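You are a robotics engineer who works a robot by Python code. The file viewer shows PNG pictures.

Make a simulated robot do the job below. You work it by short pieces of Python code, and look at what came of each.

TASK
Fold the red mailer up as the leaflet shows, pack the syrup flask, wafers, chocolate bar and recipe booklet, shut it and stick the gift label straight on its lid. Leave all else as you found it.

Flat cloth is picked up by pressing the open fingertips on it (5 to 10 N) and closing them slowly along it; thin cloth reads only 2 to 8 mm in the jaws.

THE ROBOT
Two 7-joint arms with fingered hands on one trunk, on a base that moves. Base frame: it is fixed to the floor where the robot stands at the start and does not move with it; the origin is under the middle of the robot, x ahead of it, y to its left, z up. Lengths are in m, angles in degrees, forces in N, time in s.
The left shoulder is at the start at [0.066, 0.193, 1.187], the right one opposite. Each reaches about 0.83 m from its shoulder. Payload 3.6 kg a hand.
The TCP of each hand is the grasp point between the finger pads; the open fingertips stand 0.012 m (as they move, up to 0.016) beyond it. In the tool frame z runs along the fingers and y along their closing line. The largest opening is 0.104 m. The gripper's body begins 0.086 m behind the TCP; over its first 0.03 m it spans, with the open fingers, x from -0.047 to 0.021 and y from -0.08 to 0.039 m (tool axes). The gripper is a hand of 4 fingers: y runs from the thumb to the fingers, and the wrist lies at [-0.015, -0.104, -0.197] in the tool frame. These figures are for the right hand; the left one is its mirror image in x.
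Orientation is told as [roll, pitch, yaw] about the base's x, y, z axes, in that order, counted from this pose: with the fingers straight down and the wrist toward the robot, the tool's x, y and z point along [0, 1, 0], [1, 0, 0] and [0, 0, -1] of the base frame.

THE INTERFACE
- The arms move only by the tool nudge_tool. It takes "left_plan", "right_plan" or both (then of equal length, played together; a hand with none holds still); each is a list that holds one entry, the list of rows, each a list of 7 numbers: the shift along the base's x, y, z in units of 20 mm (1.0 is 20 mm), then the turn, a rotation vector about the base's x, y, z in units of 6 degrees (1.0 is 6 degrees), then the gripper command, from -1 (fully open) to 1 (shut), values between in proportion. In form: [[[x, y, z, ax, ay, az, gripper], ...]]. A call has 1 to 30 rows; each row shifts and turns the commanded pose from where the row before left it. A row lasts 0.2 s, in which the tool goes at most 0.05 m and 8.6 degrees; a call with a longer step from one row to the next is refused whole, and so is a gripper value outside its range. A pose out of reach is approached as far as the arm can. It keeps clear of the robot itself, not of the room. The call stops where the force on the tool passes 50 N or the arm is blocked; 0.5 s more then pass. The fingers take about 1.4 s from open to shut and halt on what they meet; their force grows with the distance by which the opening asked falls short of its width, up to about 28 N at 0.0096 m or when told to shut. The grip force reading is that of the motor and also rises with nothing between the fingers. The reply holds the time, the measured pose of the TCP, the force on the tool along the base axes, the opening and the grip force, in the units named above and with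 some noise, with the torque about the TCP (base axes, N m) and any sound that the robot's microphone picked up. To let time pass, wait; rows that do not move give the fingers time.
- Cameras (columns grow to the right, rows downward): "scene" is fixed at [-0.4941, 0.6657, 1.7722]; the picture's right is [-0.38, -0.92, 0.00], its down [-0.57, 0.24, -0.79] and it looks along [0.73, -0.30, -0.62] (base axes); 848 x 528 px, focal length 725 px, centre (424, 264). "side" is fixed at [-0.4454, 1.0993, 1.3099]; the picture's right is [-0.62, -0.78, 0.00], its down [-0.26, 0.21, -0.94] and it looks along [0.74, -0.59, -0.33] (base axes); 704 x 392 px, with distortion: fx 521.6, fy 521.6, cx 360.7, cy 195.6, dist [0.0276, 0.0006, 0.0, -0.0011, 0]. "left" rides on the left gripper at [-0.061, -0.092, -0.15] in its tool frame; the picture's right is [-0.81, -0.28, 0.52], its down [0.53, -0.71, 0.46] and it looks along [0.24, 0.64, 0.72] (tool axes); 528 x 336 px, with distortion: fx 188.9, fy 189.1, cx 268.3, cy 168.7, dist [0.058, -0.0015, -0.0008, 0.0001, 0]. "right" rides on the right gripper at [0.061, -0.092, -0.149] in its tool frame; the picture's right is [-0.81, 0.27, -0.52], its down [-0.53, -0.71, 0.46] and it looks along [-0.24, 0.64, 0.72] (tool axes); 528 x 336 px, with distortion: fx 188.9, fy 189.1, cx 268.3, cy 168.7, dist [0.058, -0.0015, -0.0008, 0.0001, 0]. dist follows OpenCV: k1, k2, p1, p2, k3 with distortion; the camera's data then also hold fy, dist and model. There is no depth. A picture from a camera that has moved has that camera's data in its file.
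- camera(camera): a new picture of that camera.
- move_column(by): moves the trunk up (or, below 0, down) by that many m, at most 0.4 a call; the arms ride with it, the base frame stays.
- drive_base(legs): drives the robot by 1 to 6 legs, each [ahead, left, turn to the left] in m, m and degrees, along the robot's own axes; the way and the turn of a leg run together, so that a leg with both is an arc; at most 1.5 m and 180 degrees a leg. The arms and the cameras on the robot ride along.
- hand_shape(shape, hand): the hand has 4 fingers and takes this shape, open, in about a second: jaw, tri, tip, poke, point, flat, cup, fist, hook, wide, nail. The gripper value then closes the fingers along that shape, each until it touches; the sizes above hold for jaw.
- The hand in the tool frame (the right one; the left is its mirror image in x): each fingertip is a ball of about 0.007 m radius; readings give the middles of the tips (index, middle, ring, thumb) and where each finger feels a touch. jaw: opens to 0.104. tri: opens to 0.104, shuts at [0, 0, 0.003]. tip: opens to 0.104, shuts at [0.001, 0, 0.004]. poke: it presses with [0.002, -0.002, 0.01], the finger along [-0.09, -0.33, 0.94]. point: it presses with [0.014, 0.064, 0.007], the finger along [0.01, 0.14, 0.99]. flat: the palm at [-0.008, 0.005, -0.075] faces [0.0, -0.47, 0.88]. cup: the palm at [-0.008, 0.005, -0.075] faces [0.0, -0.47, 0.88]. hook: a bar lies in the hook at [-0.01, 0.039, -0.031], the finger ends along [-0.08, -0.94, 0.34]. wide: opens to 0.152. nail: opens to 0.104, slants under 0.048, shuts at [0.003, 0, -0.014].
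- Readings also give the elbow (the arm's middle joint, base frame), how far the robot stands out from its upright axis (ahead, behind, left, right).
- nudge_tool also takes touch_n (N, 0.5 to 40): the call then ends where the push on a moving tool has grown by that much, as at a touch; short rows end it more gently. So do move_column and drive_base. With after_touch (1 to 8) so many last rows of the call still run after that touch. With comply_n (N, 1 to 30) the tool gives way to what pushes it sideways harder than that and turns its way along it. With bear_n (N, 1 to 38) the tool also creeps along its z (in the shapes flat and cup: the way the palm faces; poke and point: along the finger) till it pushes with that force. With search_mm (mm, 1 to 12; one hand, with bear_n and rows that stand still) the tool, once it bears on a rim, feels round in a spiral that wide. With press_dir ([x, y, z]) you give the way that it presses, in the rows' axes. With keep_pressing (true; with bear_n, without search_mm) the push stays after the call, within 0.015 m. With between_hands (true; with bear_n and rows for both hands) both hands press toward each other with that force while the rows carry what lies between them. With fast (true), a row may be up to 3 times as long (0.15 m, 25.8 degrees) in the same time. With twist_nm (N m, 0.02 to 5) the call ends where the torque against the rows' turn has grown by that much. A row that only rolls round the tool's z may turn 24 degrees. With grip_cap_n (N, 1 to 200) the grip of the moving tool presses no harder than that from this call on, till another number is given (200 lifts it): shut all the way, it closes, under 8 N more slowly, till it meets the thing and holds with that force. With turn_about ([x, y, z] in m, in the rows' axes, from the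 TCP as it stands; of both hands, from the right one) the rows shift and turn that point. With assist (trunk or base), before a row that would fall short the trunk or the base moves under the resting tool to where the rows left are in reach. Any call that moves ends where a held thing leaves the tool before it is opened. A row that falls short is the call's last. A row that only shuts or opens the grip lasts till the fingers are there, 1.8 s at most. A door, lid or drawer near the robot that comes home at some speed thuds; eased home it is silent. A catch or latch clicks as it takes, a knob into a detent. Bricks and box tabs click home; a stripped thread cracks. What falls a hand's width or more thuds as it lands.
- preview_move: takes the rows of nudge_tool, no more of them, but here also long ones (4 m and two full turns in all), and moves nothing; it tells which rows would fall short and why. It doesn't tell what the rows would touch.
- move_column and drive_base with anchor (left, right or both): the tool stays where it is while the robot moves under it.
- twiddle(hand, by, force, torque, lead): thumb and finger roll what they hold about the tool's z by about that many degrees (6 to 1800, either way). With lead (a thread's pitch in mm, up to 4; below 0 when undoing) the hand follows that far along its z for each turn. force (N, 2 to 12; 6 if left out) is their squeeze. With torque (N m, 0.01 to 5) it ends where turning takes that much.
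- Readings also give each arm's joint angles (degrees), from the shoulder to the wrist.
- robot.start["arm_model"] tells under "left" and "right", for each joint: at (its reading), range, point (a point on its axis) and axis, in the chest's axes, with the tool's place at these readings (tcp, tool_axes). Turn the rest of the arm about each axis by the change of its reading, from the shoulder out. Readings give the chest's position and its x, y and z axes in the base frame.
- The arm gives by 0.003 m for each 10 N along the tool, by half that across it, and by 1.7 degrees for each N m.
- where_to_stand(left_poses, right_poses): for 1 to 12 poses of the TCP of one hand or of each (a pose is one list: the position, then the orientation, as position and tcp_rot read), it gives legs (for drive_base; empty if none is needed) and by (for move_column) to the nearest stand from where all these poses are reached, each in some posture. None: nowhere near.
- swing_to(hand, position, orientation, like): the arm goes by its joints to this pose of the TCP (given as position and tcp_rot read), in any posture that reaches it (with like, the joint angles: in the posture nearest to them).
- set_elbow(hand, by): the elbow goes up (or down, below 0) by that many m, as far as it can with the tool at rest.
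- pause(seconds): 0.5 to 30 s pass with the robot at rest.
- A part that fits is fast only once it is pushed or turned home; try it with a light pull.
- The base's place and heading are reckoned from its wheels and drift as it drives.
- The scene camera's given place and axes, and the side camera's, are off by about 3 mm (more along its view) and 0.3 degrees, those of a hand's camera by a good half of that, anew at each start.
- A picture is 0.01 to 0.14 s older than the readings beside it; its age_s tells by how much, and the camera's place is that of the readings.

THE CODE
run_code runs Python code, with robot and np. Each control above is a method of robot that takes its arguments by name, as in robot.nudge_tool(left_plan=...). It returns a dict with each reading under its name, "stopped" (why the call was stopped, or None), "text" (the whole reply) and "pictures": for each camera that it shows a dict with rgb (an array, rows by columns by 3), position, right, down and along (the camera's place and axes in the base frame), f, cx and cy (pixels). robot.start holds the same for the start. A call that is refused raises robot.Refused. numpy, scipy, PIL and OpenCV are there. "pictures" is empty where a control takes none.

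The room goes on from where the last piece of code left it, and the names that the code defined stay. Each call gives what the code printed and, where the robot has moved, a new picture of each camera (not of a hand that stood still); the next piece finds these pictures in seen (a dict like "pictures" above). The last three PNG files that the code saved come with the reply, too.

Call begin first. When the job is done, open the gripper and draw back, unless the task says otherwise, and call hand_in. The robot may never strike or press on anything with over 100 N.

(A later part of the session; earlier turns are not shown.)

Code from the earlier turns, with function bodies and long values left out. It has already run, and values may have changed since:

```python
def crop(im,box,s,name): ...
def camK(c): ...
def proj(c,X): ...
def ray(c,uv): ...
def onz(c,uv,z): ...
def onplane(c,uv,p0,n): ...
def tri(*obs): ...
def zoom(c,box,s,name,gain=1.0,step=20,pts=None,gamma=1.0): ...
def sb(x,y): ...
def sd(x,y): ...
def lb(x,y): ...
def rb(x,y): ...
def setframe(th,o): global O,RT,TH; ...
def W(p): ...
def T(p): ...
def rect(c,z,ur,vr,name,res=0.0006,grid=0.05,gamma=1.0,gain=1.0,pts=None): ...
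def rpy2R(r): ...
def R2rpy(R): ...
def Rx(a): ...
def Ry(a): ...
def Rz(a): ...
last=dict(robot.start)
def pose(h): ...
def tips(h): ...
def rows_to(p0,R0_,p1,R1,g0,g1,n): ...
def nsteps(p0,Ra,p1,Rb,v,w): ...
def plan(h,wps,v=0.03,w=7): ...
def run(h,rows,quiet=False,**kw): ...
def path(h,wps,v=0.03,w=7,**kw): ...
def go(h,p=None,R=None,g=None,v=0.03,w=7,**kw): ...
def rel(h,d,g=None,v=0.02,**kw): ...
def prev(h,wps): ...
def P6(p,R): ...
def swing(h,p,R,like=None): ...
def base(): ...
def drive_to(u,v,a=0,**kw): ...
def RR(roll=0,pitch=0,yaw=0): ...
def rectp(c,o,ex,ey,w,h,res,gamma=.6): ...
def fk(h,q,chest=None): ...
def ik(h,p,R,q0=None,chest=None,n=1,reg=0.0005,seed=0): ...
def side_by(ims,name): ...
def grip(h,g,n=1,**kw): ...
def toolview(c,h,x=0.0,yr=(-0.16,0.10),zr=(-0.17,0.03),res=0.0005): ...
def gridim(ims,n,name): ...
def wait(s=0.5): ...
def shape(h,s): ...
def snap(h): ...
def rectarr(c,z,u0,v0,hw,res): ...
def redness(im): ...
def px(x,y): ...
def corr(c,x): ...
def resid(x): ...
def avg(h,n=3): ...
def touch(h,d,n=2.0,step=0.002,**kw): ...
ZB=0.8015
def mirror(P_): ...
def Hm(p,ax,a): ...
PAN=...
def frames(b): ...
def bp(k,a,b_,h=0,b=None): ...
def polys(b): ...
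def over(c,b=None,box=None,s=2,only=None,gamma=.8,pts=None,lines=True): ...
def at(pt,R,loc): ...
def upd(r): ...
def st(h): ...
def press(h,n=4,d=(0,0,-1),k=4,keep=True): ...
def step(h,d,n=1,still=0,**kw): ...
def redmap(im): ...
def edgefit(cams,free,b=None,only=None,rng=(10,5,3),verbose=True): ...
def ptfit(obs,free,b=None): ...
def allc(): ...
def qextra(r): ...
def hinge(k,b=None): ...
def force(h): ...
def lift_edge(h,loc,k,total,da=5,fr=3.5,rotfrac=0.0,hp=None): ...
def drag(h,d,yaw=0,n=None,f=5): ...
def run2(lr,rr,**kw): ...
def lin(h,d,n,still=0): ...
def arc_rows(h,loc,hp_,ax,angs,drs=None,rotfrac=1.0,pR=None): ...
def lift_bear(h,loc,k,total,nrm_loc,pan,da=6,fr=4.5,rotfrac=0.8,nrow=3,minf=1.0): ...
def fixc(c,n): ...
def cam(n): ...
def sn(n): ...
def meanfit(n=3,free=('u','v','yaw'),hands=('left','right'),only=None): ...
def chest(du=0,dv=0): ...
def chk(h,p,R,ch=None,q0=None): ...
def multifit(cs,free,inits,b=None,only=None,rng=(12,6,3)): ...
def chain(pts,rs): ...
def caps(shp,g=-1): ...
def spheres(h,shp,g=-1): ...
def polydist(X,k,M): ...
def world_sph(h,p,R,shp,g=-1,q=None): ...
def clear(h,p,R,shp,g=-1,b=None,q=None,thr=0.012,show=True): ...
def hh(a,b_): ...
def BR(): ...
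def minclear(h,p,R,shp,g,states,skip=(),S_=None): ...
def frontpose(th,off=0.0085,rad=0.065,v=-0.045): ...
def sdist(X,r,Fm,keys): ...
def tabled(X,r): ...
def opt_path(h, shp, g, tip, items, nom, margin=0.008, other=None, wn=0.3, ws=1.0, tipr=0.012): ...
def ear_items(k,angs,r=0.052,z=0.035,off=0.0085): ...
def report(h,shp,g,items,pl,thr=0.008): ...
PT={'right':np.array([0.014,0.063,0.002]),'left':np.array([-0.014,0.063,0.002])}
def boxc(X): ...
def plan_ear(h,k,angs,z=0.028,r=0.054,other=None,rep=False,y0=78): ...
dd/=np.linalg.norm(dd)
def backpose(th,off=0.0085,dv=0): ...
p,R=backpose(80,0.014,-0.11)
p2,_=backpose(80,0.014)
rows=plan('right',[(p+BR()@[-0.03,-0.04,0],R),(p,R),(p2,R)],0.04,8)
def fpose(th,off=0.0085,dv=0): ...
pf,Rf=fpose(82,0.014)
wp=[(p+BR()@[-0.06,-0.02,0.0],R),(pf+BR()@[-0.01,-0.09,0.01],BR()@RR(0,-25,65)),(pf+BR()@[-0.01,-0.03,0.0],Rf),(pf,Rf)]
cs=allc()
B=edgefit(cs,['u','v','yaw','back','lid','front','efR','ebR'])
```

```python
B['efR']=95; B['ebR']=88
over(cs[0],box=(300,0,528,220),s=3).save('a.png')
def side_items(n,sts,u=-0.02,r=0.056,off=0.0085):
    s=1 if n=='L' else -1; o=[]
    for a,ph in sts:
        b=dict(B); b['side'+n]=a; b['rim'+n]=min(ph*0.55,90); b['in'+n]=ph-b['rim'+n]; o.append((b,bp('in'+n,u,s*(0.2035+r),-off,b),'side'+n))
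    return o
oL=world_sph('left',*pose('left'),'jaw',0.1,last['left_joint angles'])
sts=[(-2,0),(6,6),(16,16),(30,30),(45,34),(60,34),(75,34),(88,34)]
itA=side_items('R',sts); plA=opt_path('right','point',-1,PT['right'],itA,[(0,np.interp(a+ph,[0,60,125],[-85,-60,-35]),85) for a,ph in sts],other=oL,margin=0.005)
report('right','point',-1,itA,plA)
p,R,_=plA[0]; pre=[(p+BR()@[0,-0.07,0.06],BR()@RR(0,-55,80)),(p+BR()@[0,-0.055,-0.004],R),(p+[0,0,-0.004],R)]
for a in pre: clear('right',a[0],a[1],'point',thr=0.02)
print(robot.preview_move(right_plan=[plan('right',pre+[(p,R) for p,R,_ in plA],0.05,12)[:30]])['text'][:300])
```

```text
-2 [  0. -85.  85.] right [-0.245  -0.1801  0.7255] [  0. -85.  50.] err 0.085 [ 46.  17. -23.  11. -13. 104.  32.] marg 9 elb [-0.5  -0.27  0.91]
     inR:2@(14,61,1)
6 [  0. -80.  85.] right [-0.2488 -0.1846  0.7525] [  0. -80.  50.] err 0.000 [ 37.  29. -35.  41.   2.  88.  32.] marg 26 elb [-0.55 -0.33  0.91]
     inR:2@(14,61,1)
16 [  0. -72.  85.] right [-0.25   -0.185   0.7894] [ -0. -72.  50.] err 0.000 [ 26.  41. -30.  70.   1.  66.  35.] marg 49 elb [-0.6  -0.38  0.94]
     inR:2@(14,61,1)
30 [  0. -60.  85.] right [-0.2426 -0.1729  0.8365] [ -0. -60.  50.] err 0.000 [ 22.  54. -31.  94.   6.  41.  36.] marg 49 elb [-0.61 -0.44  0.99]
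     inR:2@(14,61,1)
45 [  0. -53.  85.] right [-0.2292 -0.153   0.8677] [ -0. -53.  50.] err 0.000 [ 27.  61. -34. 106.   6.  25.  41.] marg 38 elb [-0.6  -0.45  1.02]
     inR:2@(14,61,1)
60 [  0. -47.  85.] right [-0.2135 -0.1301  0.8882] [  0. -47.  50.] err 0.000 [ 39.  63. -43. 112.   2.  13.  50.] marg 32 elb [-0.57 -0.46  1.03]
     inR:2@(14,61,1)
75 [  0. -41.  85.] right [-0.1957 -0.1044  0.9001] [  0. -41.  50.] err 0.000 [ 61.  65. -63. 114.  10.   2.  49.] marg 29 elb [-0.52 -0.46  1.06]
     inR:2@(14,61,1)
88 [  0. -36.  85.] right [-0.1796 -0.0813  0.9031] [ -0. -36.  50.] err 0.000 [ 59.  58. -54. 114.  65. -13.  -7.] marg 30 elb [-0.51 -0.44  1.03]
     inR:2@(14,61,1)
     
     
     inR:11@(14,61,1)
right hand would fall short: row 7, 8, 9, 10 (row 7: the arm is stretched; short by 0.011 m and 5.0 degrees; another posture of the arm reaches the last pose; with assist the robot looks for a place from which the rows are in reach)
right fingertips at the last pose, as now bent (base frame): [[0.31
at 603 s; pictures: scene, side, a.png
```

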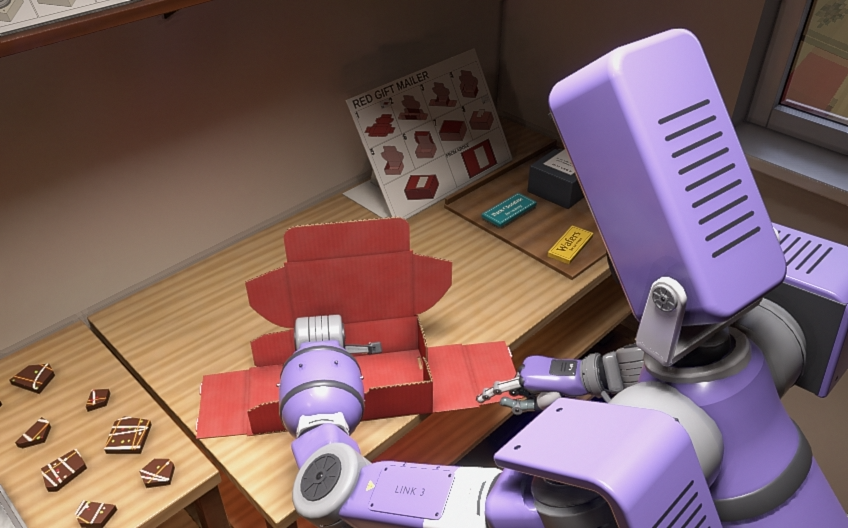

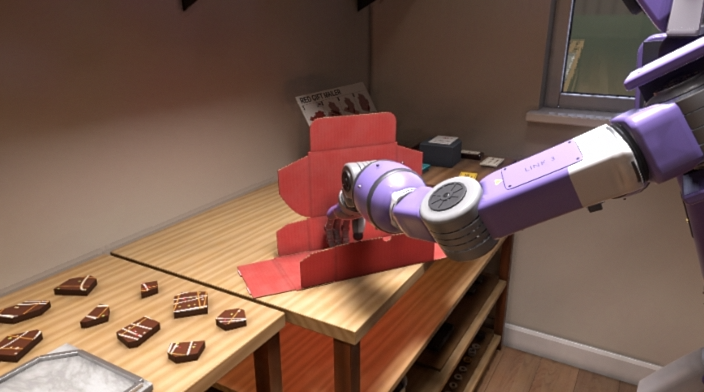

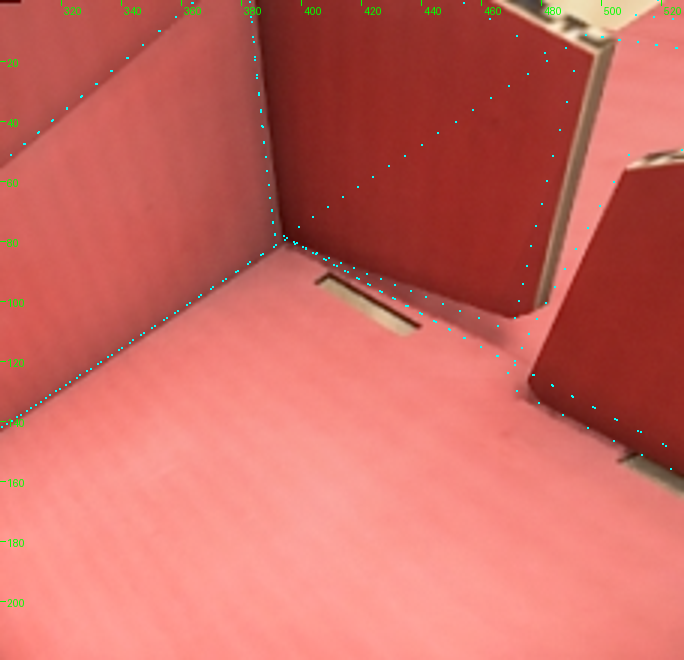

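```python
def side_pose_A(h,a,ph,pit,r=0.056,off=0.0085):
    n='R' if h=='right' else 'L'; (b,c,_),=side_items(n,[(a,ph)],r=r,off=off); R=BR()@RR(0,pit,85 if h=='right' else -85); return at(c,R,PT[h]),R
KA=[(0,0,-70),(6,6,-70),(16,16,-68),(30,30,-60),(45,34,-53),(60,34,-47),(75,34,-41),(87,34,-36)]
p,R=side_pose_A('right',0,0,-70,off=0.014)
pre=[(p+BR()@[0,-0.075,0.06],BR()@RR(0,-55,80)),(p+BR()@[0,-0.05,0],R),(p,R)]
for a in pre: clear('right',a[0],a[1],'point',thr=0.02)
wp=[side_pose_A('right',*k) for k in KA]
t=robot.preview_move(right_plan=[plan('right',pre+wp,0.05,12)[:30]])['text']; print(t[:200])
if t.startswith('every'):
    path('right',pre,v=0.02)
    path('right',wp[:4],v=0.008); st('left')
    cs=allc(); B=multifit(cs,['u','v','yaw','sideR','rimR','inR'],[dict(sideR=30,rimR=15,inR=15)]); over(cs[1],s=2.5).save('a.png')
```

```text
inR:7@(12,56,-12)
every row is in reach
right fingertips at the last pose, as now bent (base frame): [[0.317, 0.337, 0.939], [0.311, 0.245, 0.944], [0.324, 0.236, 0.947], [0.3, 0.3, 0.942]]
R [-0.2533 -0.1922  0.7283] [ -0.2 -70.   50. ] F [-0.2 -0.3 -0.1] w 0.096 gf 0.1 t  j [ 29  23  -7  48 -30  81  45]
R [-0.2445 -0.1736  0.8366] [  0.3 -59.8  49.1] F [ 0.2 -1.2 -1.3] w 0.0 gf 0.1 t [[0.0096, 0.0701, 0.0051], None, None, None] j [ 13  36  -5  95 -33  46  66]
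L [-0.0439  0.0587  0.8162] [ -0.   -0.2 -35.3] F [ 0.8 -0.2 13.1] w 0.0459 gf 0.1 t [None, [0.0081, 0.0297, 0.0117], None, [-0.0032, -0.0349, 0.0125]] j [ 84  21 -63  65  56 -52   2]
fit {'u': -0.0846, 'v': 0.0347, 'yaw': -35.5, 'sideR': 38.5, 'rimR': -22.7, 'inR': 35.6} n [23, 203, 248, 213] med 0.80
at 610 s; pictures: scene, right, side, a.png
```

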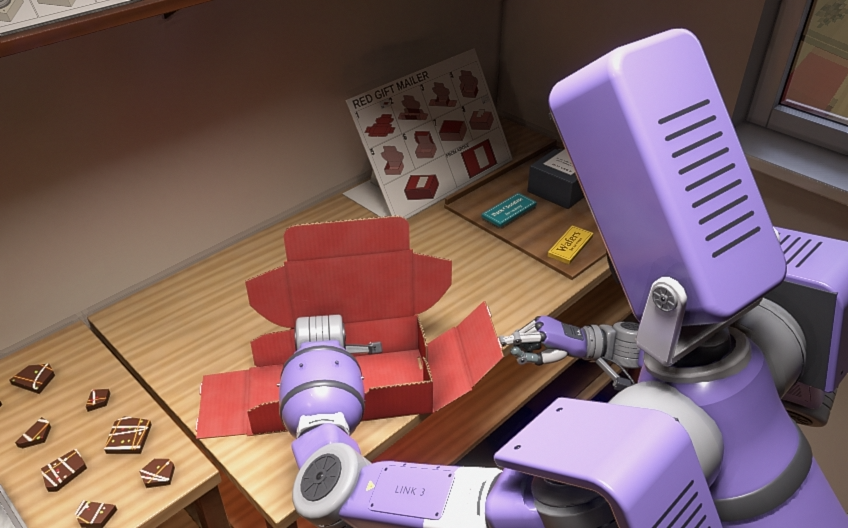

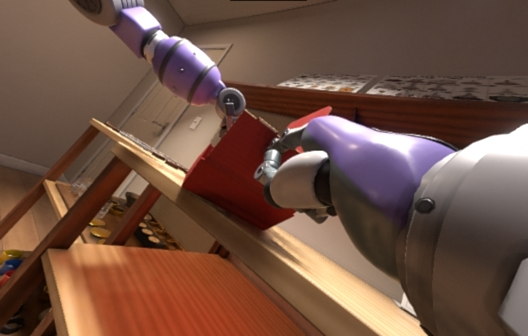

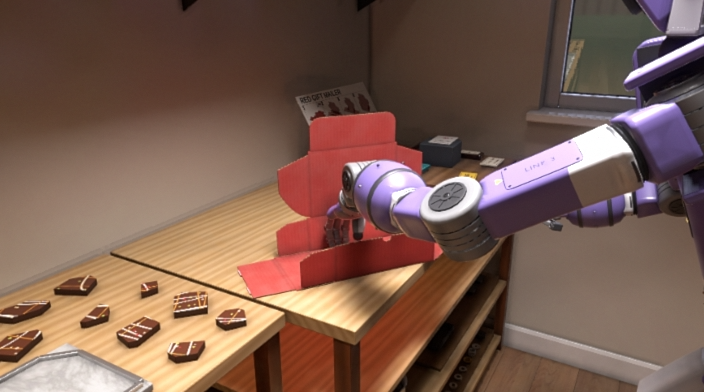

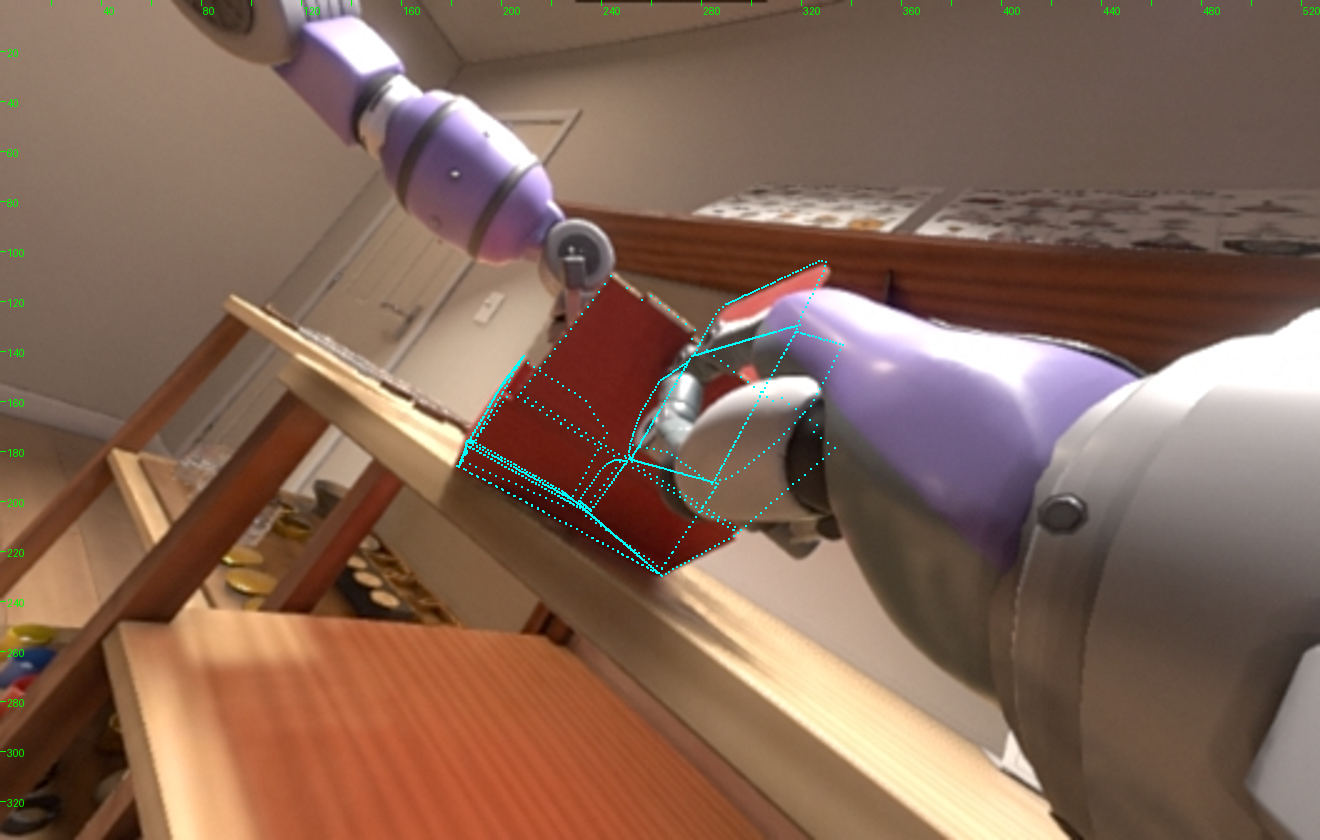

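```python
_frames=frames
def frames(b):
    if 'phiR' in b or 'phiL' in b:
        b=dict(b)
        for n in 'LR':
            if 'phi'+n in b: b['rim'+n]=min(b['phi'+n]*0.55,90); b['in'+n]=b['phi'+n]-b['rim'+n]
    return _frames(b)
B.update(phiR=13.,phiL=0.)
def side_items(n,sts,u=-0.02,r=0.056,off=0.0085):
    s=1 if n=='L' else -1; o=[]
    for a,ph in sts:
        b=dict(B); b['side'+n]=a; b['phi'+n]=ph; o.append((b,bp('in'+n,u,s*(0.2035+r),-off,b),'side'+n))
    return o
path('right',[side_pose_A('right',*k) for k in [(48,18,-55),(60,20,-49),(72,20,-44)]],v=0.008)
cs=allc(); B=multifit(cs,['u','v','yaw','sideR','phiR'],[dict(sideR=72,phiR=20)]); a=over(cs[1],box=(100,0,400,260),s=2.3)
path('right',[side_pose_A('right',*k) for k in [(80,20,-41),(88,22,-38),(90,35,-35)]],v=0.006); wait(0.5); st('right'); st('left')
cs=allc(); B=multifit(cs,['u','v','yaw','sideR','phiR'],[dict(sideR=89,phiR=35)]); side_by([a,over(cs[1],box=(100,0,400,260),s=2.3)],'a.png'); over(cs[0],s=2.5).save('b.png')
```

```text
R [-0.2066 -0.1195  0.8962] [  0.2 -44.3  49.2] F [-0.8 -0.2 -0.2] w 0.096 gf 0.0 t [[0.0173, 0.0696, 0.0053], None, None, None] j [ 37  60 -36 114 -45  11  96]
fit {'u': -0.0842, 'v': 0.0343, 'yaw': -35.5, 'sideR': 74.9, 'phiR': 16.4} n [13, 171, 283, 230] med 0.63
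R [-0.1785 -0.0776  0.9042] [  0.3 -35.1  49.5] F [-0.7 -1.7  0.8] w 0.096 gf 0.1 t [[0.0187, 0.0682, 0.005], None, None, None] j [  96   61 -100  114  -42   -8  114]
R [-0.1787 -0.0776  0.9043] [  0.3 -35.1  49.5] F [-0.4 -1.4  0.5] w 0.096 gf 0.0 t [[0.0194, 0.0682, 0.0046], None, None, None] j [  97   61 -100  114  -42   -8  113]
L [-0.0442  0.059   0.8148] [ -0.   -0.3 -35.1] F [ 0.6  0.5 12.6] w 0.0466 gf 0.0 t [[-0.0102, 0.0331, 0.0121], [0.0081, 0.0296, 0.0124], None, [-0.0045, -0.0355, 0.0119]] j [ 84  21 -63  65  56 -52   2]
fit {'u': -0.0847, 'v': 0.0334, 'yaw': -35.5, 'sideR': 90.7, 'phiR': 29.2} n [9, 194, 297, 229] med 0.55
at 616 s; pictures: scene, right, side, a.png, b.png
```

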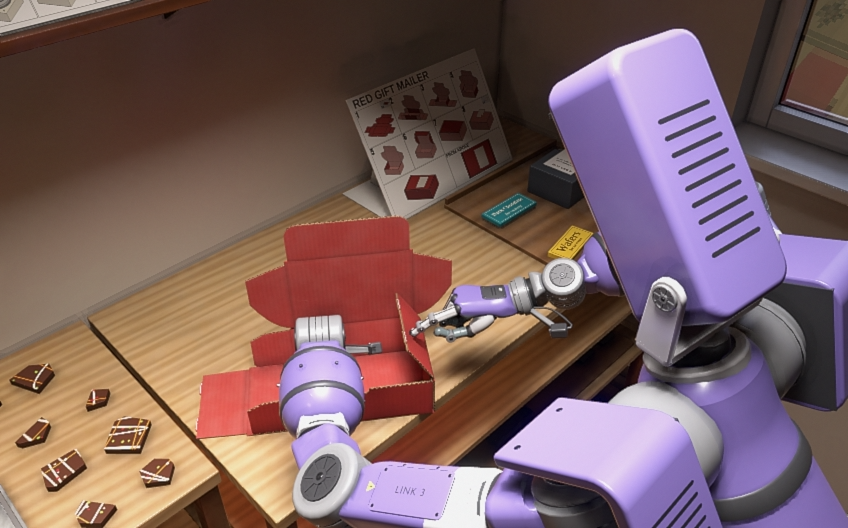

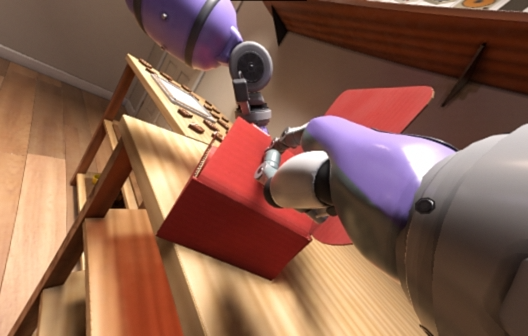

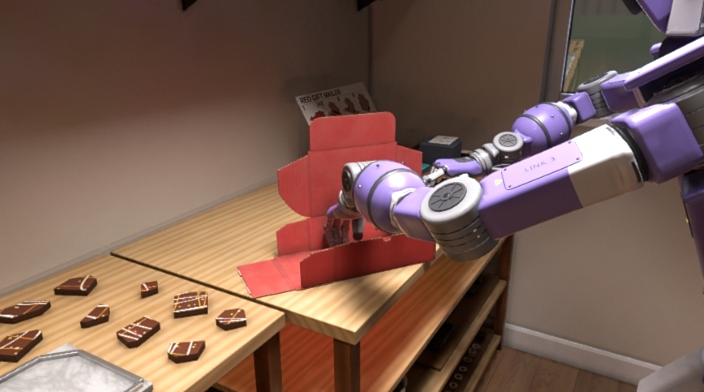

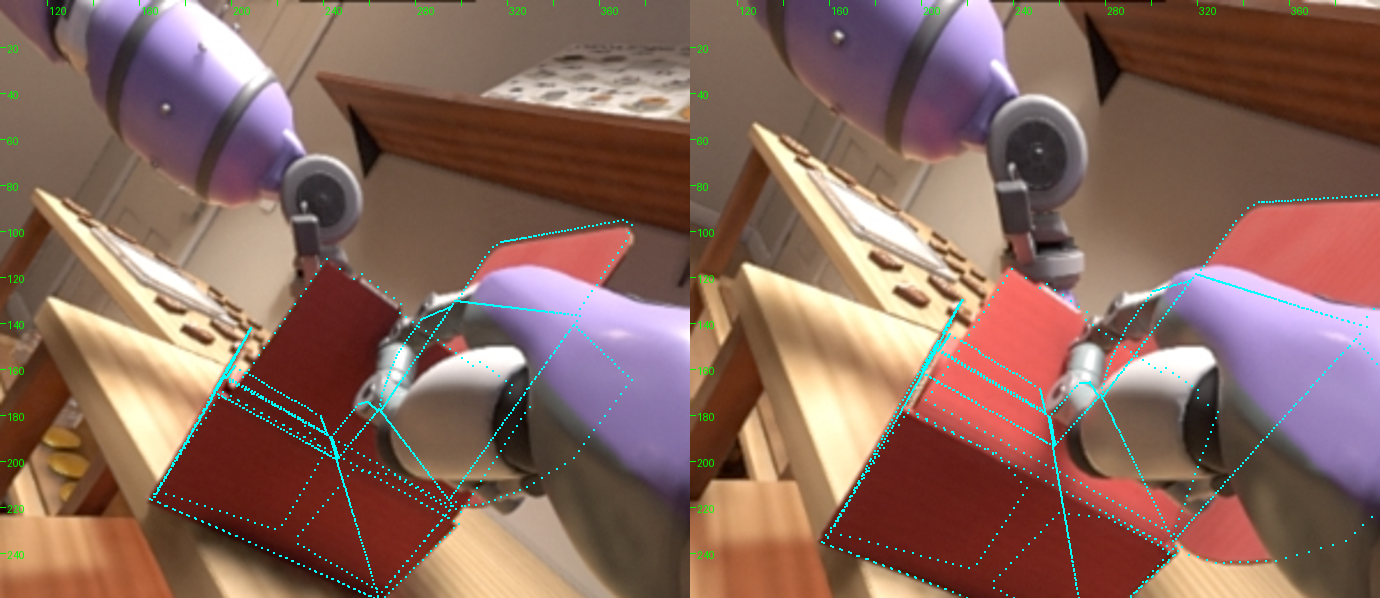

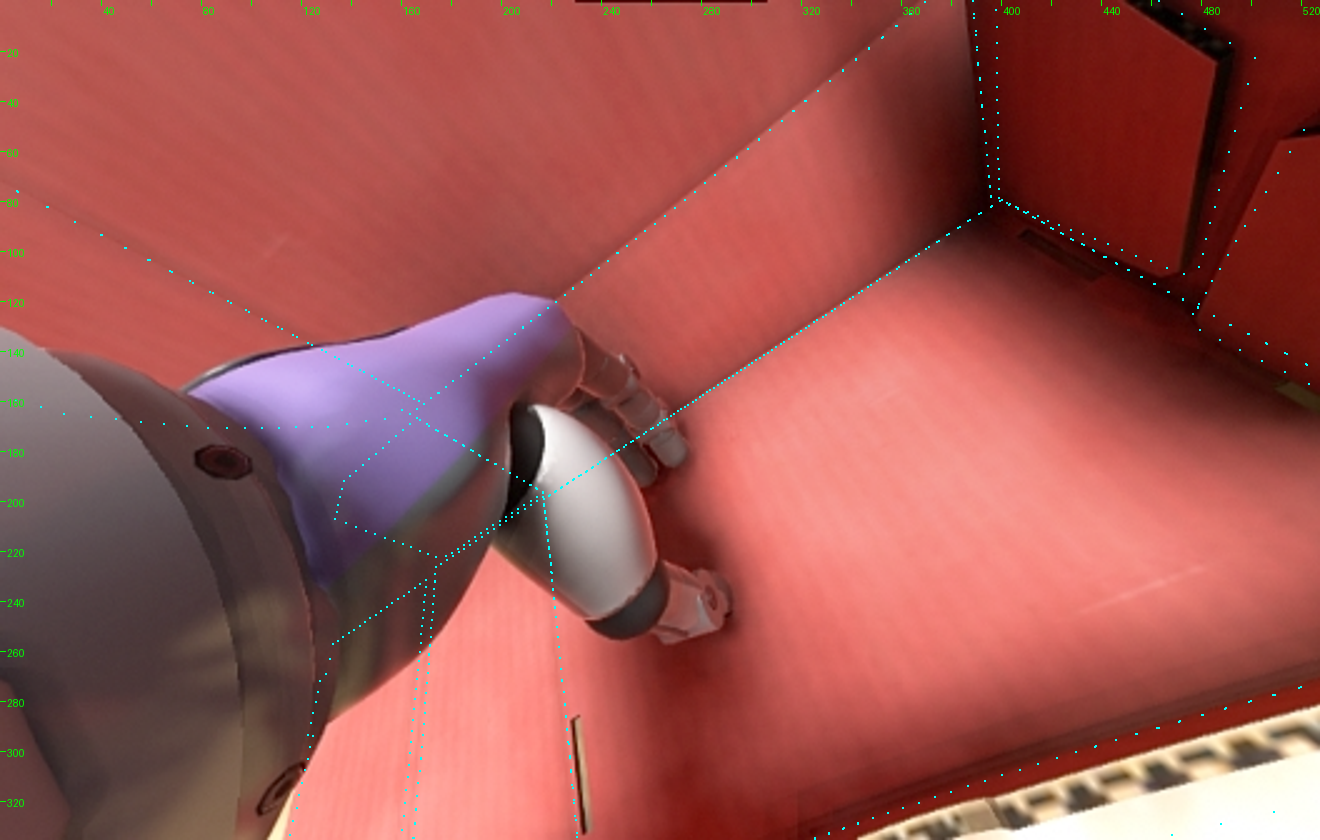

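```python
import inspect
print(B)
st('left'); st('right')
```

```text
{'front': 86.15241353242229, 'back': 84.37739371809032, 'lid': 5.757084928507064, 'tuck': 2.132993543291515, 'efL': 0.0, 'ebL': 0.0, 'sideL': 0.0, 'rimL': 0.0, 'inL': 0.0, 'dustL': 0.0, 'efR': 95, 'ebR': 88, 'sideR': 90.7238308196115, 'rimR': -22.69575641069499, 'inR': 35.60002252822958, 'dustR': -0.33623004257334344, 'u': -0.08466762227240515, 'v': 0.03344892204678448, 'yaw': -35.491341151373064, 'pitch': 0, 'dz': 0, 'phiR': 29.183131879842595, 'phiL': 0.0}
L [-0.0442  0.059   0.8148] [ -0.   -0.3 -35.1] F [ 0.6  0.5 12.6] w 0.0466 gf 0.0 t [[-0.0102, 0.0331, 0.0121], [0.0081, 0.0296, 0.0124], None, [-0.0045, -0.0355, 0.0119]] j [ 84  21 -63  65  56 -52   2]
R [-0.1787 -0.0776  0.9043] [  0.3 -35.1  49.5] F [-0.4 -1.4  0.5] w 0.096 gf 0.0 t [[0.0194, 0.0682, 0.0046], None, None, None] j [  97   61 -100  114  -42   -8  113]
at 616 s; pictures: none, as the robot has not moved
```

```python
for k,v in PAN.items(): print(k,v[:3],np.round(v[3],4).tolist())
cs=allc()
side_by([over(cs[2],box=(250,150,700,500),s=2),over(cs[1],s=1.7)],'a.png') if False else None
```

```text
base (None, None, None) [[-0.0762, -0.118], [-0.0762, 0.118], [0.0762, 0.118], [0.0762, -0.118]]
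front ('base', (-0.0762, 0), (0, 1, 0)) [[-0.0762, -0.1145], [-0.154, -0.1145], [-0.154, -0.011], [-0.143, 0.0], [-0.154, 0.011], [-0.154, 0.1145], [-0.0762, 0.1145]]
back ('base', (0.0762, 0), (0, -1, 0)) [[0.0762, -0.1145], [0.154, -0.1145], [0.154, 0.1145], [0.0762, 0.1145]]
lid ('back', (0.154, 0), (0, -1, 0)) [[0.154, -0.1065], [0.303, -0.1065], [0.303, 0.1065], [0.154, 0.1065]]
tuck ('lid', (0.303, 0), (0, -1, 0)) [[0.303, -0.102], [0.358, -0.102], [0.37, -0.097], [0.375, -0.085], [0.375, 0.085], [0.37, 0.097], [0.358, 0.102], [0.303, 0.102]]
efL ('front', (0, 0.1145), (1, 0, 0)) [[-0.08, 0.1145], [-0.08, 0.184], [-0.084, 0.187], [-0.137, 0.187], [-0.149, 0.163], [-0.152, 0.1145]]
ebL ('back', (0, 0.1145), (1, 0, 0)) [[0.08, 0.1145], [0.08, 0.184], [0.084, 0.187], [0.136, 0.187], [0.148, 0.163], [0.151, 0.1145]]
sideL ('base', (0, 0.118), (1, 0, 0)) [[-0.0775, 0.118], [-0.0775, 0.1965], [0.0775, 0.1965], [0.0775, 0.118]]
rimL ('sideL', (0, 0.1965), (1, 0, 0)) [[-0.0735, 0.1965], [-0.0735, 0.2035], [0.0735, 0.2035], [0.0735, 0.1965]]
inL ('rimL', (0, 0.2035), (1, 0, 0)) [[-0.0735, 0.2035], [-0.071, 0.278], [-0.055, 0.278], [-0.053, 0.282], [-0.028, 0.282], [-0.026, 0.278], [0.026, 0.278], [0.028, 0.282], [0.053, 0.282], [0.055, 0.278], [0.071, 0.278], [0.0735, 0.2035]]
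dustL ('lid', (0, 0.1065), (1, 0, 0)) [[0.156, 0.1065], [0.159, 0.122], [0.17, 0.138], [0.195, 0.16], [0.222, 0.175], [0.271, 0.175], [0.296, 0.1065]]
efR ('front', (0, -0.1145), (-1, 0, 0)) [[-0.08, -0.1145], [-0.08, -0.184], [-0.084, -0.187], [-0.137, -0.187], [-0.149, -0.163], [-0.152, -0.1145]]
ebR ('back', (0, -0.1145), (-1, 0, 0)) [[0.08, -0.1145], [0.08, -0.184], [0.084, -0.187], [0.136, -0.187], [0.148, -0.163], [0.151, -0.1145]]
sideR ('base', (0, -0.118), (-1, 0, 0)) [[-0.0775, -0.118], [-0.0775, -0.1965], [0.0775, -0.1965], [0.0775, -0.118]]
rimR ('sideR', (0, -0.1965), (-1, 0, 0)) [[-0.0735, -0.1965], [-0.0735, -0.2035], [0.0735, -0.2035], [0.0735, -0.1965]]
inR ('rimR', (0, -0.2035), (-1, 0, 0)) [[-0.0735, -0.2035], [-0.071, -0.278], [-0.055, -0.278], [-0.053, -0.282], [-0.028, -0.282], [-0.026, -0.278], [0.026, -0.278], [0.028, -0.282], [0.053, -0.282], [0.055, -0.278], [0.071, -0.278], [0.0735, -0.2035]]
dustR ('lid', (0, -0.1065), (-1, 0, 0)) [[0.156, -0.1065], [0.159, -0.122], [0.17, -0.138], [0.195, -0.16], [0.222, -0.175], [0.271, -0.175], [0.296, -0.1065]]
at 616 s; pictures: none, as the robot has not moved
```

```python
cs=allc()
side_by([over(cs[2],box=(220,130,700,500),s=2,lines=False),over(cs[3],box=(200,80,560,392),s=2.4,lines=False)],'a.png')
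side_by([over(cs[0],s=1.7,lines=False),over(cs[1],s=1.7,lines=False)],'b.png')
side_by([over(cs[0],s=1.7),over(cs[1],s=1.7)],'c.png')
```

```text
at 616 s; pictures: a.png, b.png, c.png
```

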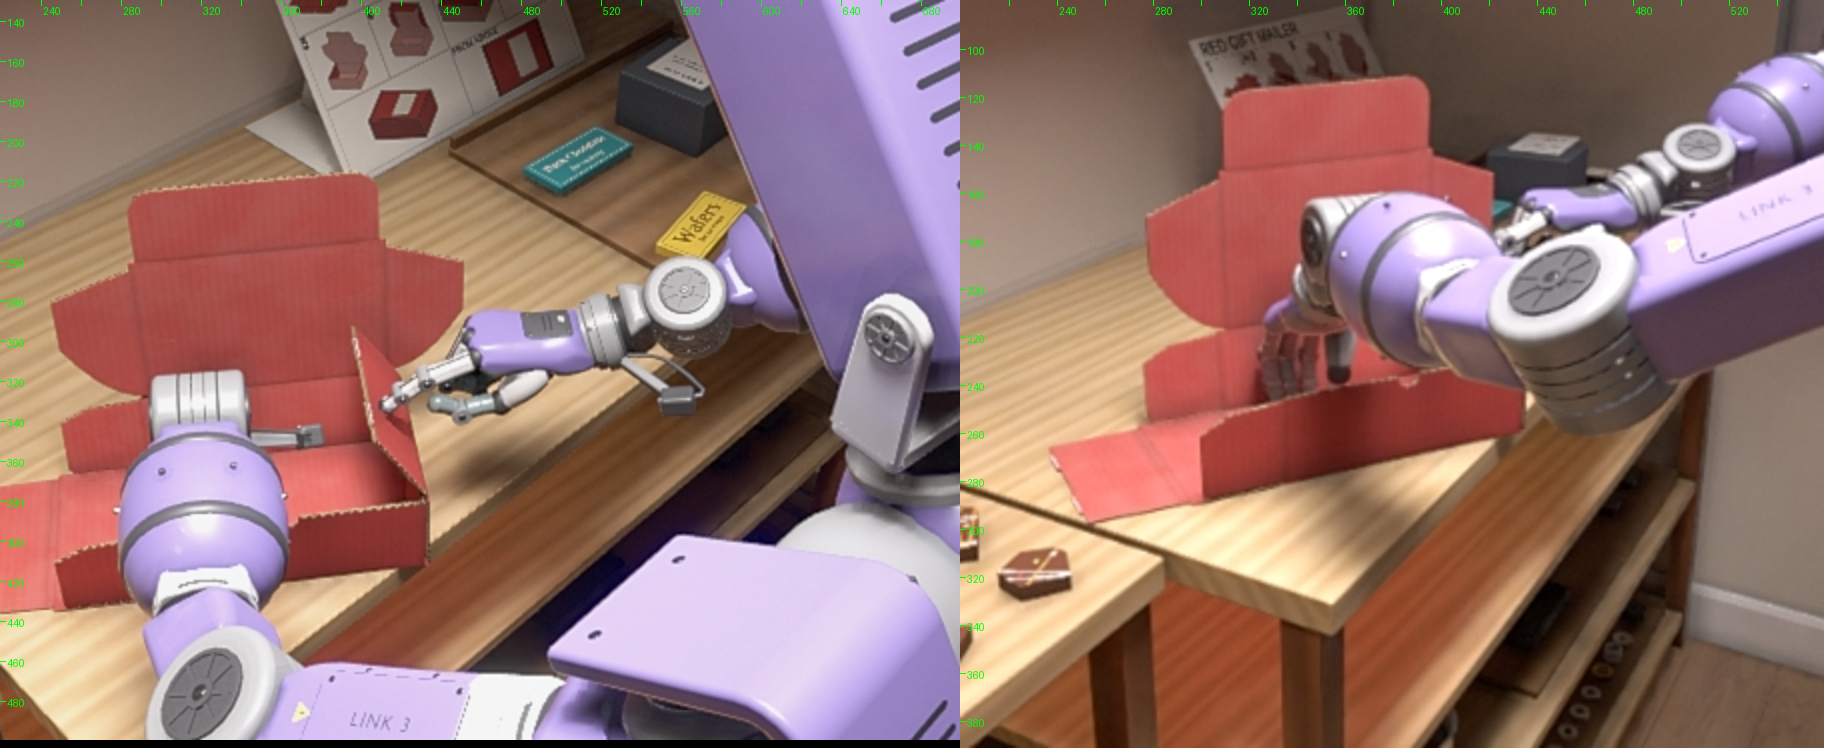

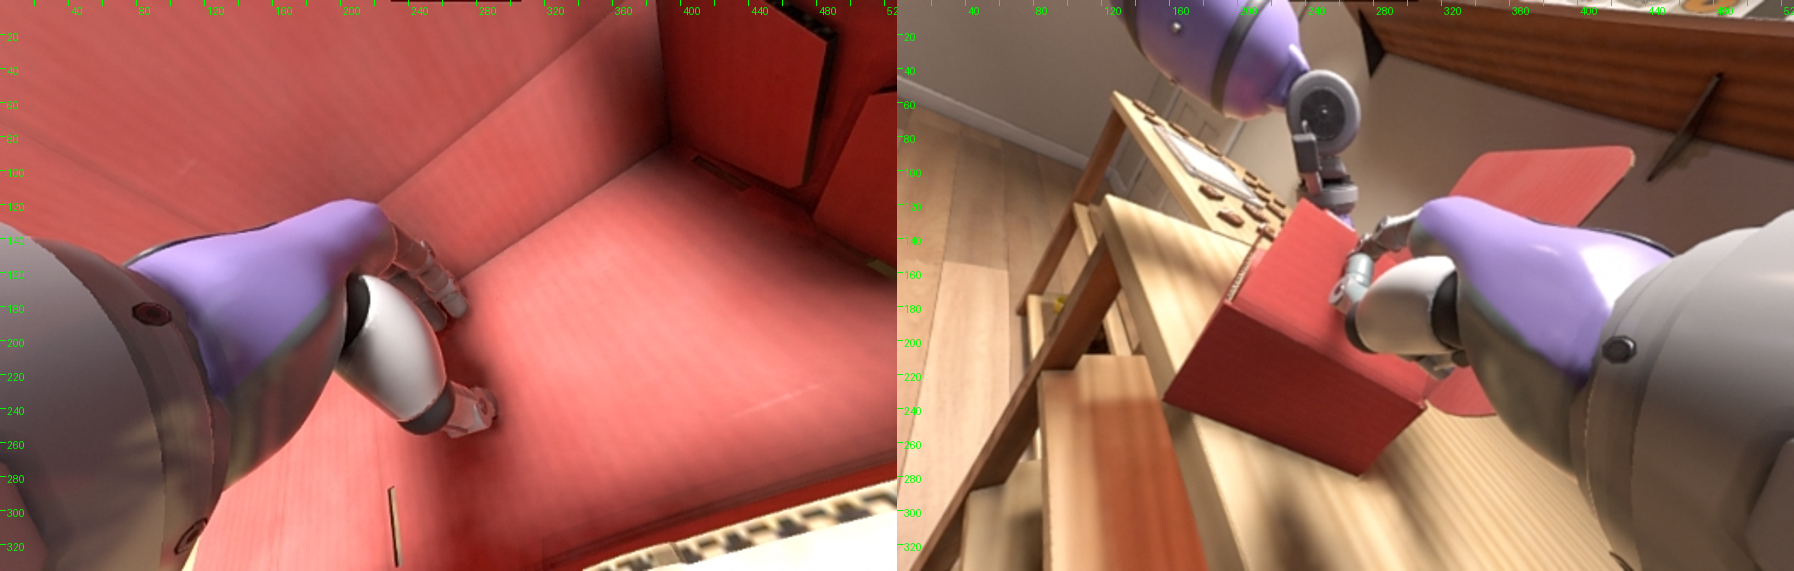

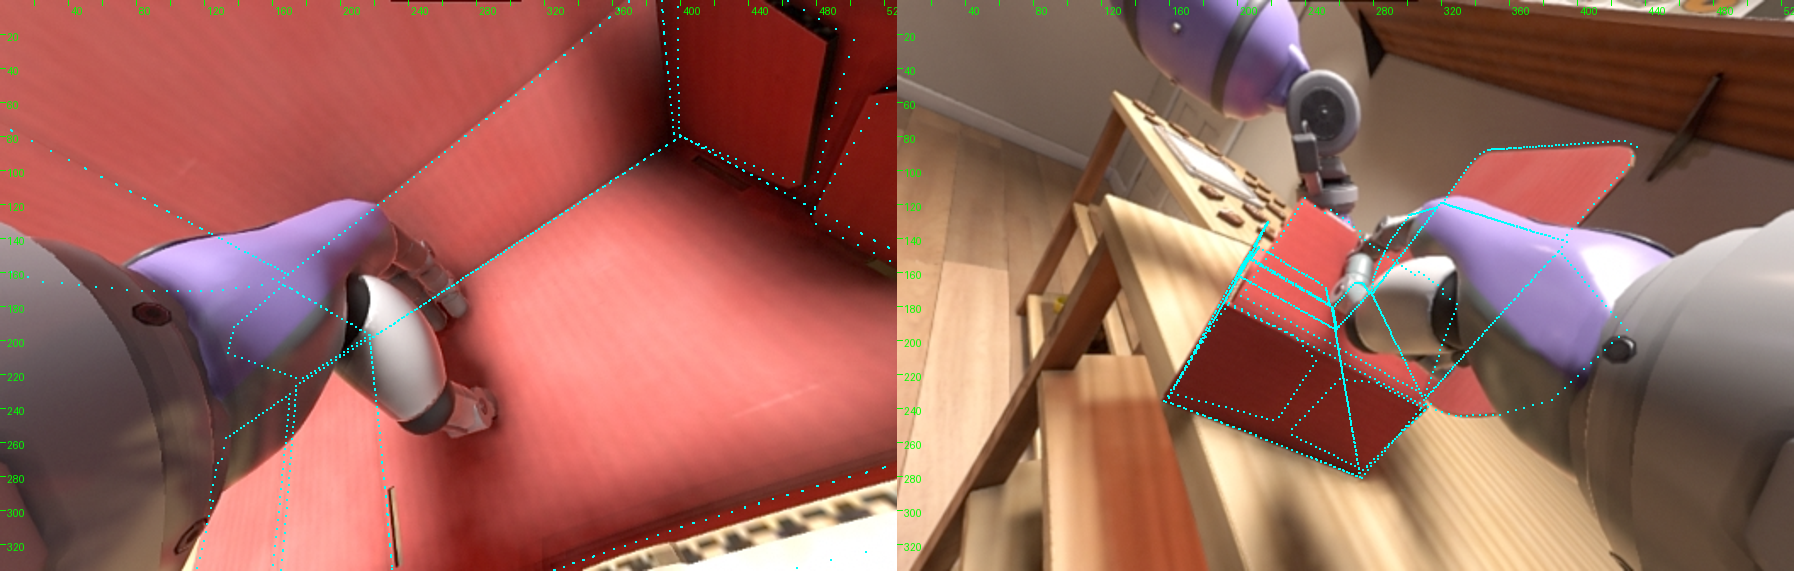

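```python
def sz2w(h,s,z,u=-0.011):
    sg=-1 if h=='right' else 1
    return np.array([B['u'],B['v'],ZB])+BR()@np.array([u,sg*(0.118-s),z])
def roll_pose(h,phi,r,th=None,pit=None,tt=None,u=-0.011,P=(0.005,0.080)):
    f=np.radians(phi); F=np.array(P)+r*np.array([np.sin(f),np.cos(f)])+0.0085*np.array([-np.cos(f),np.sin(f)])
    if th is not None:
        d=F-np.array(th); tt=np.linalg.norm(d); pit=-np.degrees(np.arctan2(d[1],d[0]))
    t=tt/2; g=1-(t-0.007)/0.026
    R=BR()@RR(0,pit,90 if h=='right' else -90)
    p=sz2w(h,F[0],F[1],u)-R@np.array([0,t,0.004])
    return p,R,float(np.clip(g,-1,1)),pit
ROLL=[(35,.056,None,-42,.105),(50,.056,None,-42,.09),(65,.055,(-0.014,.062),None,None),(78,.055,(-0.0095,.062),None,None),(90,.055,(-0.0085,.061),None,None),(103,.054,(-0.0085,.058),None,None),(115,.052,(-0.0085,.055),None,None),(128,.050,(-0.0085,.053),None,None),(140,.048,(-0.0085,.052),None,None),(150,.046,(-0.0085,.051),None,None),(160,.044,(-0.0085,.05),None,None),(170,.043,(-0.0085,.048),None,None),(180,.042,(-0.0085,.046),None,None)]
pl,Rl=pose('left'); ql=np.array(last['left_joint angles']); oth=world_sph('left',pl,Rl,'jaw',0.1,ql)
q=np.array(last['right_joint angles'])
for w_ in ROLL:
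    p,R,g,pit=roll_pose('right',*w_); print(w_[0],'g %.2f'%g,end=' '); q=chk('right',p,R,q0=q)
    clear('right',p,R,'jaw',g,b=dict(B,phiR=w_[0],sideR=90),q=q,thr=0.015); print('     hh',hh(world_sph('right',p,R,'jaw',g,q),oth))
```

```text
35 g -0.75 right [-0.1688 -0.0656  0.9001] [  0. -42.  55.] err 0.010 [ 116.   52. -130.  107.  -91.  -28.  169.] marg 3 elb [-0.41 -0.42  1.16]
     inR:-4@(6,52,4)
     hh (np.float64(0.075), array([0.006 , 0.0525, 0.004 ]), array([-0.061, -0.095, -0.152]))
50 g -0.46 right [-0.1585 -0.0511  0.8969] [  0. -42.  55.] err 0.005 [ 111.   51. -123.  104.  -92.  -25.  169.] marg 3 elb [-0.41 -0.42  1.15]
     inR:-4@(6,45,4)
     hh (np.float64(0.07), array([0.006, 0.045, 0.004]), array([-0.061, -0.095, -0.152]))
65 g -0.30 right [-0.1527 -0.043   0.8912] [  0. -37.  55.] err 0.002 [  96.   53. -100.  104.  -92.   -6.  163.] marg 8 elb [-0.43 -0.42  1.1 ]
     inR:-3@(6,40,4) sideR:6@(0,-40,3) rimR:12@(0,-40,3)
     hh (np.float64(0.067), array([ 0.006 ,  0.0454, -0.0238]), array([-0.061, -0.095, -0.152]))
78 g -0.20 right [-0.1495 -0.0385  0.8859] [  0. -30.  55.] err 0.001 [  58.   40.  -43.  104. -109.   35.  158.] marg 14 elb [-0.48 -0.38  0.98]
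     inR:-3@(6,38,4) sideR:1@(0,-38,3) rimR:9@(0,-39,-2) efR:10@(0,-38,3) ebR:14@(0,-38,3)
     hh (np.float64(0.062), array([ 0.006 ,  0.0459, -0.033 ]), array([-0.061, -0.095, -0.152]))
90 g -0.15 right [-0.148  -0.0365  0.88  ] [  0. -22.  55.] err 0.000 [  50.   22.  -21.  103. -123.   62.  152.] marg 20 elb [-0.48 -0.29  0.92]
     inR:-2@(6,36,4) sideR:0@(0,-36,3) rimR:8@(0,-38,-2) efR:9@(0,-36,3) ebR:14@(0,-36,3)
     hh (np.float64(0.061), array([ 0.006 ,  0.0438, -0.0379]), array([-0.061, -0.095, -0.152]))
103 g -0.08 right [-0.1479 -0.0363  0.8724] [  0. -15.  55.] err 0.000 [  52.   17.  -20.  101. -130.   72.  153.] marg 18 elb [-0.47 -0.27  0.92]
     inR:-1@(-11,35,4) sideR:0@(0,-35,3) rimR:9@(0,-38,-7) efR:9@(0,-35,3) ebR:13@(0,-35,3)
     hh (np.float64(0.061), array([ 0.006 ,  0.038 , -0.0574]), array([-0.061, -0.095, -0.152]))
115 g 0.02 right [-0.1488 -0.0376  0.8658] [-0. -9. 55.] err 0.000 [  55.   18.  -23.   99. -132.   75.  156.] marg 15 elb [-0.46 -0.27  0.93]
     inR:-1@(6,32,4) sideR:0@(0,-32,3) rimR:9@(0,-39,-18) efR:9@(0,-32,3) ebR:13@(0,-32,3)
     hh (np.float64(0.058), array([ 0.004,  0.03 , -0.081]), array([-0.061, -0.095, -0.152]))
128 g 0.15 right [-0.1503 -0.0397  0.86  ] [-0. -3. 55.] err 0.000 [  60.   19.  -28.   97. -133.   79.  161.] marg 11 elb [-0.44 -0.27  0.95]
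     inR:-1@(6,29,4) sideR:0@(0,-29,3) rimR:7@(0,-36,-18) efR:9@(0,-29,3) ebR:13@(0,-29,3)
     hh (np.float64(0.055), array([ 0.004,  0.03 , -0.081]), array([-0.061, -0.095, -0.152]))
140 g 0.29 right [-0.1522 -0.0422  0.8558] [ 0.  4. 55.] err 0.000 [  65.   20.  -35.   94. -132.   82.  165.] marg 7 elb [-0.42 -0.28  0.96]
     inR:0@(6,25,4) sideR:0@(0,-25,3) rimR:5@(0,-33,-18) efR:9@(0,-25,3) ebR:13@(0,-25,3)
     hh (np.float64(0.054), array([ 0.004,  0.03 , -0.081]), array([-0.061, -0.095, -0.152]))
150 g 0.42 right [-0.154  -0.0448  0.8532] [ 0.  9. 55.] err 0.000 [  69.   20.  -40.   91. -131.   84.  167.] marg 4 elb [-0.41 -0.28  0.98]
     inR:0@(6,22,4) sideR:0@(0,-22,3) rimR:4@(0,-31,-18) efR:9@(0,-22,3) ebR:13@(0,-22,3)
     hh (np.float64(0.054), array([ 0.004,  0.03 , -0.081]), array([-0.061, -0.095, -0.152]))
160 g 0.55 right [-0.1559 -0.0476  0.8512] [ 0. 13. 55.] err 0.000 [  72.   20.  -43.   89. -130.   86.  169.] marg 3 elb [-0.39 -0.28  0.99]
     inR:0@(6,18,4) sideR:0@(0,-18,3) rimR:3@(0,-30,-23) efR:9@(0,-18,3) ebR:12@(0,-18,3)
     hh (np.float64(0.056), array([ 0.004,  0.03 , -0.081]), array([-0.061, -0.095, -0.152]))
170 g 0.68 right [-0.1579 -0.0503  0.8489] [-0. 17. 55.] err 0.000 [  74.   19.  -44.   87. -131.   90.  169.] marg 3 elb [-0.39 -0.27  0.99]
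     inR:-1@(-11,15,4) sideR:0@(0,-15,3) rimR:2@(0,-27,-23) efR:3@(6,15,4) ebR:12@(-28,15,0)
     hh (np.float64(0.058), array([ 0.0036,  0.0222, -0.0856]), array([-0.061, -0.095, -0.152]))
180 g 0.82 right [-0.1599 -0.0531  0.8473] [ 0. 20. 55.] err 0.000 [  75.   17.  -45.   85. -132.   92.  169.] marg 3 elb [-0.38 -0.26  0.99]
     efR:-3@(6,11,4) inR:-1@(-11,11,4) sideR:0@(0,-11,3) rimR:1@(0,-25,-23) ebR:5@(-28,11,0)
     hh (np.float64(0.06), array([ 0.0036,  0.0222, -0.0856]), array([-0.061, -0.095, -0.152]))
at 616 s; pictures: none, as the robot has not moved
```

```python
print([j['range'] for j in robot.start['arm_model']['right']['joints']] if 'joints' in robot.start['arm_model']['right'] else robot.start['arm_model']['right'])
wps=[roll_pose('right',*w_)[:3] for w_ in ROLL]
rows=plan('right',wps,0.03,8); print(len(rows))
print(robot.preview_move(right_plan=[rows])['text'])
print(chest())
```

```text
{'at': [29.94, 144.72, -41.11, 132.52, 20.62, 0.3, 107.35], 'range': [[-66.0, 170.0], [-23.0, 147.0], [-147.0, 147.0], [2.0, 144.0], [-164.0, 164.0], [-115.0, 115.0], [-172.0, 172.0]], 'point': [[0.02, -0.1246, 0.0], [0.02, -0.1926, 0.0], [-0.0181, -0.2467, 0.0662], [-0.0825, -0.3885, 0.2221], [0.0079, -0.412, 0.1973], [0.1834, -0.413, 0.1105], [0.2327, -0.413, 0.086]], 'axis': [[0.0, -1.0, 0.0], [-0.8666, 0.0, -0.499], [-0.4074, -0.5776, 0.7074], [0.3526, 0.615, 0.7053], [0.8963, -0.0053, -0.4435], [0.4248, 0.2979, 0.8549], [0.8956, -0.0002, -0.4449]], 'slides': [False, False, False, False, False, False, False], 'tcp': [0.3651, -0.398, -0.0192], 'tool_axes': [[0.0003, 1.0, 0.0002], [0.8943, -0.0004, 0.4475], [0.4475, 0.0, -0.8943]]}
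14
every row is in reach
right fingertips at the last pose, as now bent (base frame): [[0.323, 0.383, 0.824], [0.335, 0.332, 0.901], [0.35, 0.329, 0.907], [0.314, 0.363, 0.86]]
(array([-0.6423,  0.0031,  1.1924]), array([[ 0.8926, -0.0049,  0.4508],
       [ 0.0045,  1.    ,  0.0021],
       [-0.4508,  0.0002,  0.8926]]))
at 616 s; pictures: scene, side
```

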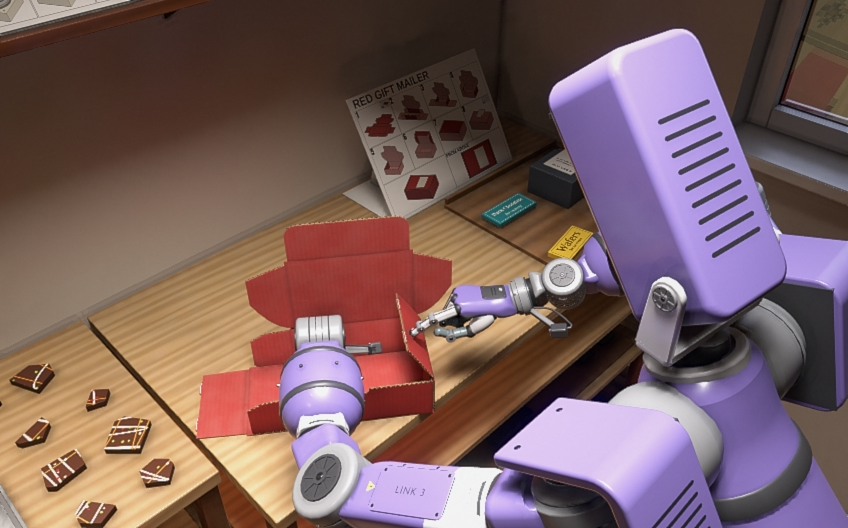

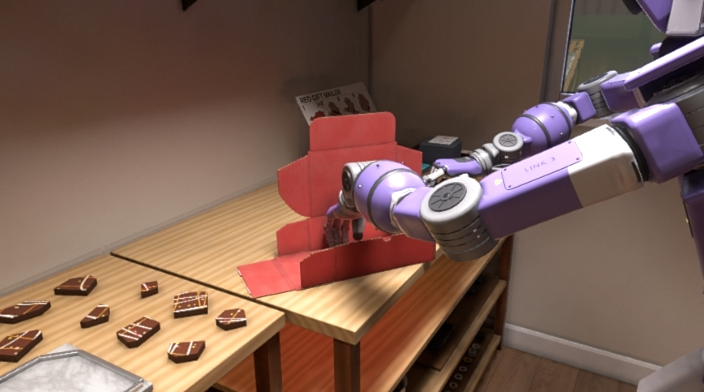

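```python
shape('right','jaw'); st('right'); st('left')
cs=allc()
side_by([over(cs[2],box=(280,180,620,460),s=2.6,lines=False),over(cs[1],s=1.9,lines=False)],'a.png')
print(boxc(tips('right')))
```

```text
jaw [[0.0054, 0.0577, 0.0035], [-0.0113, 0.0591, 0.004], [-0.0265, 0.0602, 0.0001], [0.0003, -0.0596, 0.0021]] 0.097
R [-0.1783 -0.0773  0.904 ] [  0.3 -35.   49.4] F [-1.6 -1.7  0.3] w 0.097 gf 0.0 t [None, [-0.0068, 0.0619, 0.0113], None, None] j [  97   61 -100  114  -42   -8  113]
L [-0.0443  0.059   0.8146] [  0.   -0.2 -35. ] F [ 0.8  0.4 12.8] w 0.0471 gf 0.1 t [[-0.0099, 0.0312, 0.012], [0.0085, 0.0302, 0.0122], None, [-0.0045, -0.0354, 0.0123]] j [ 84  21 -63  65  56 -52   2]
[[-0.0129 -0.095   0.1328]
 [ 0.0038 -0.095   0.1331]
 [ 0.0189 -0.0976  0.1368]
 [-0.0164 -0.192   0.0666]]
at 619 s; pictures: scene, side, a.png
```

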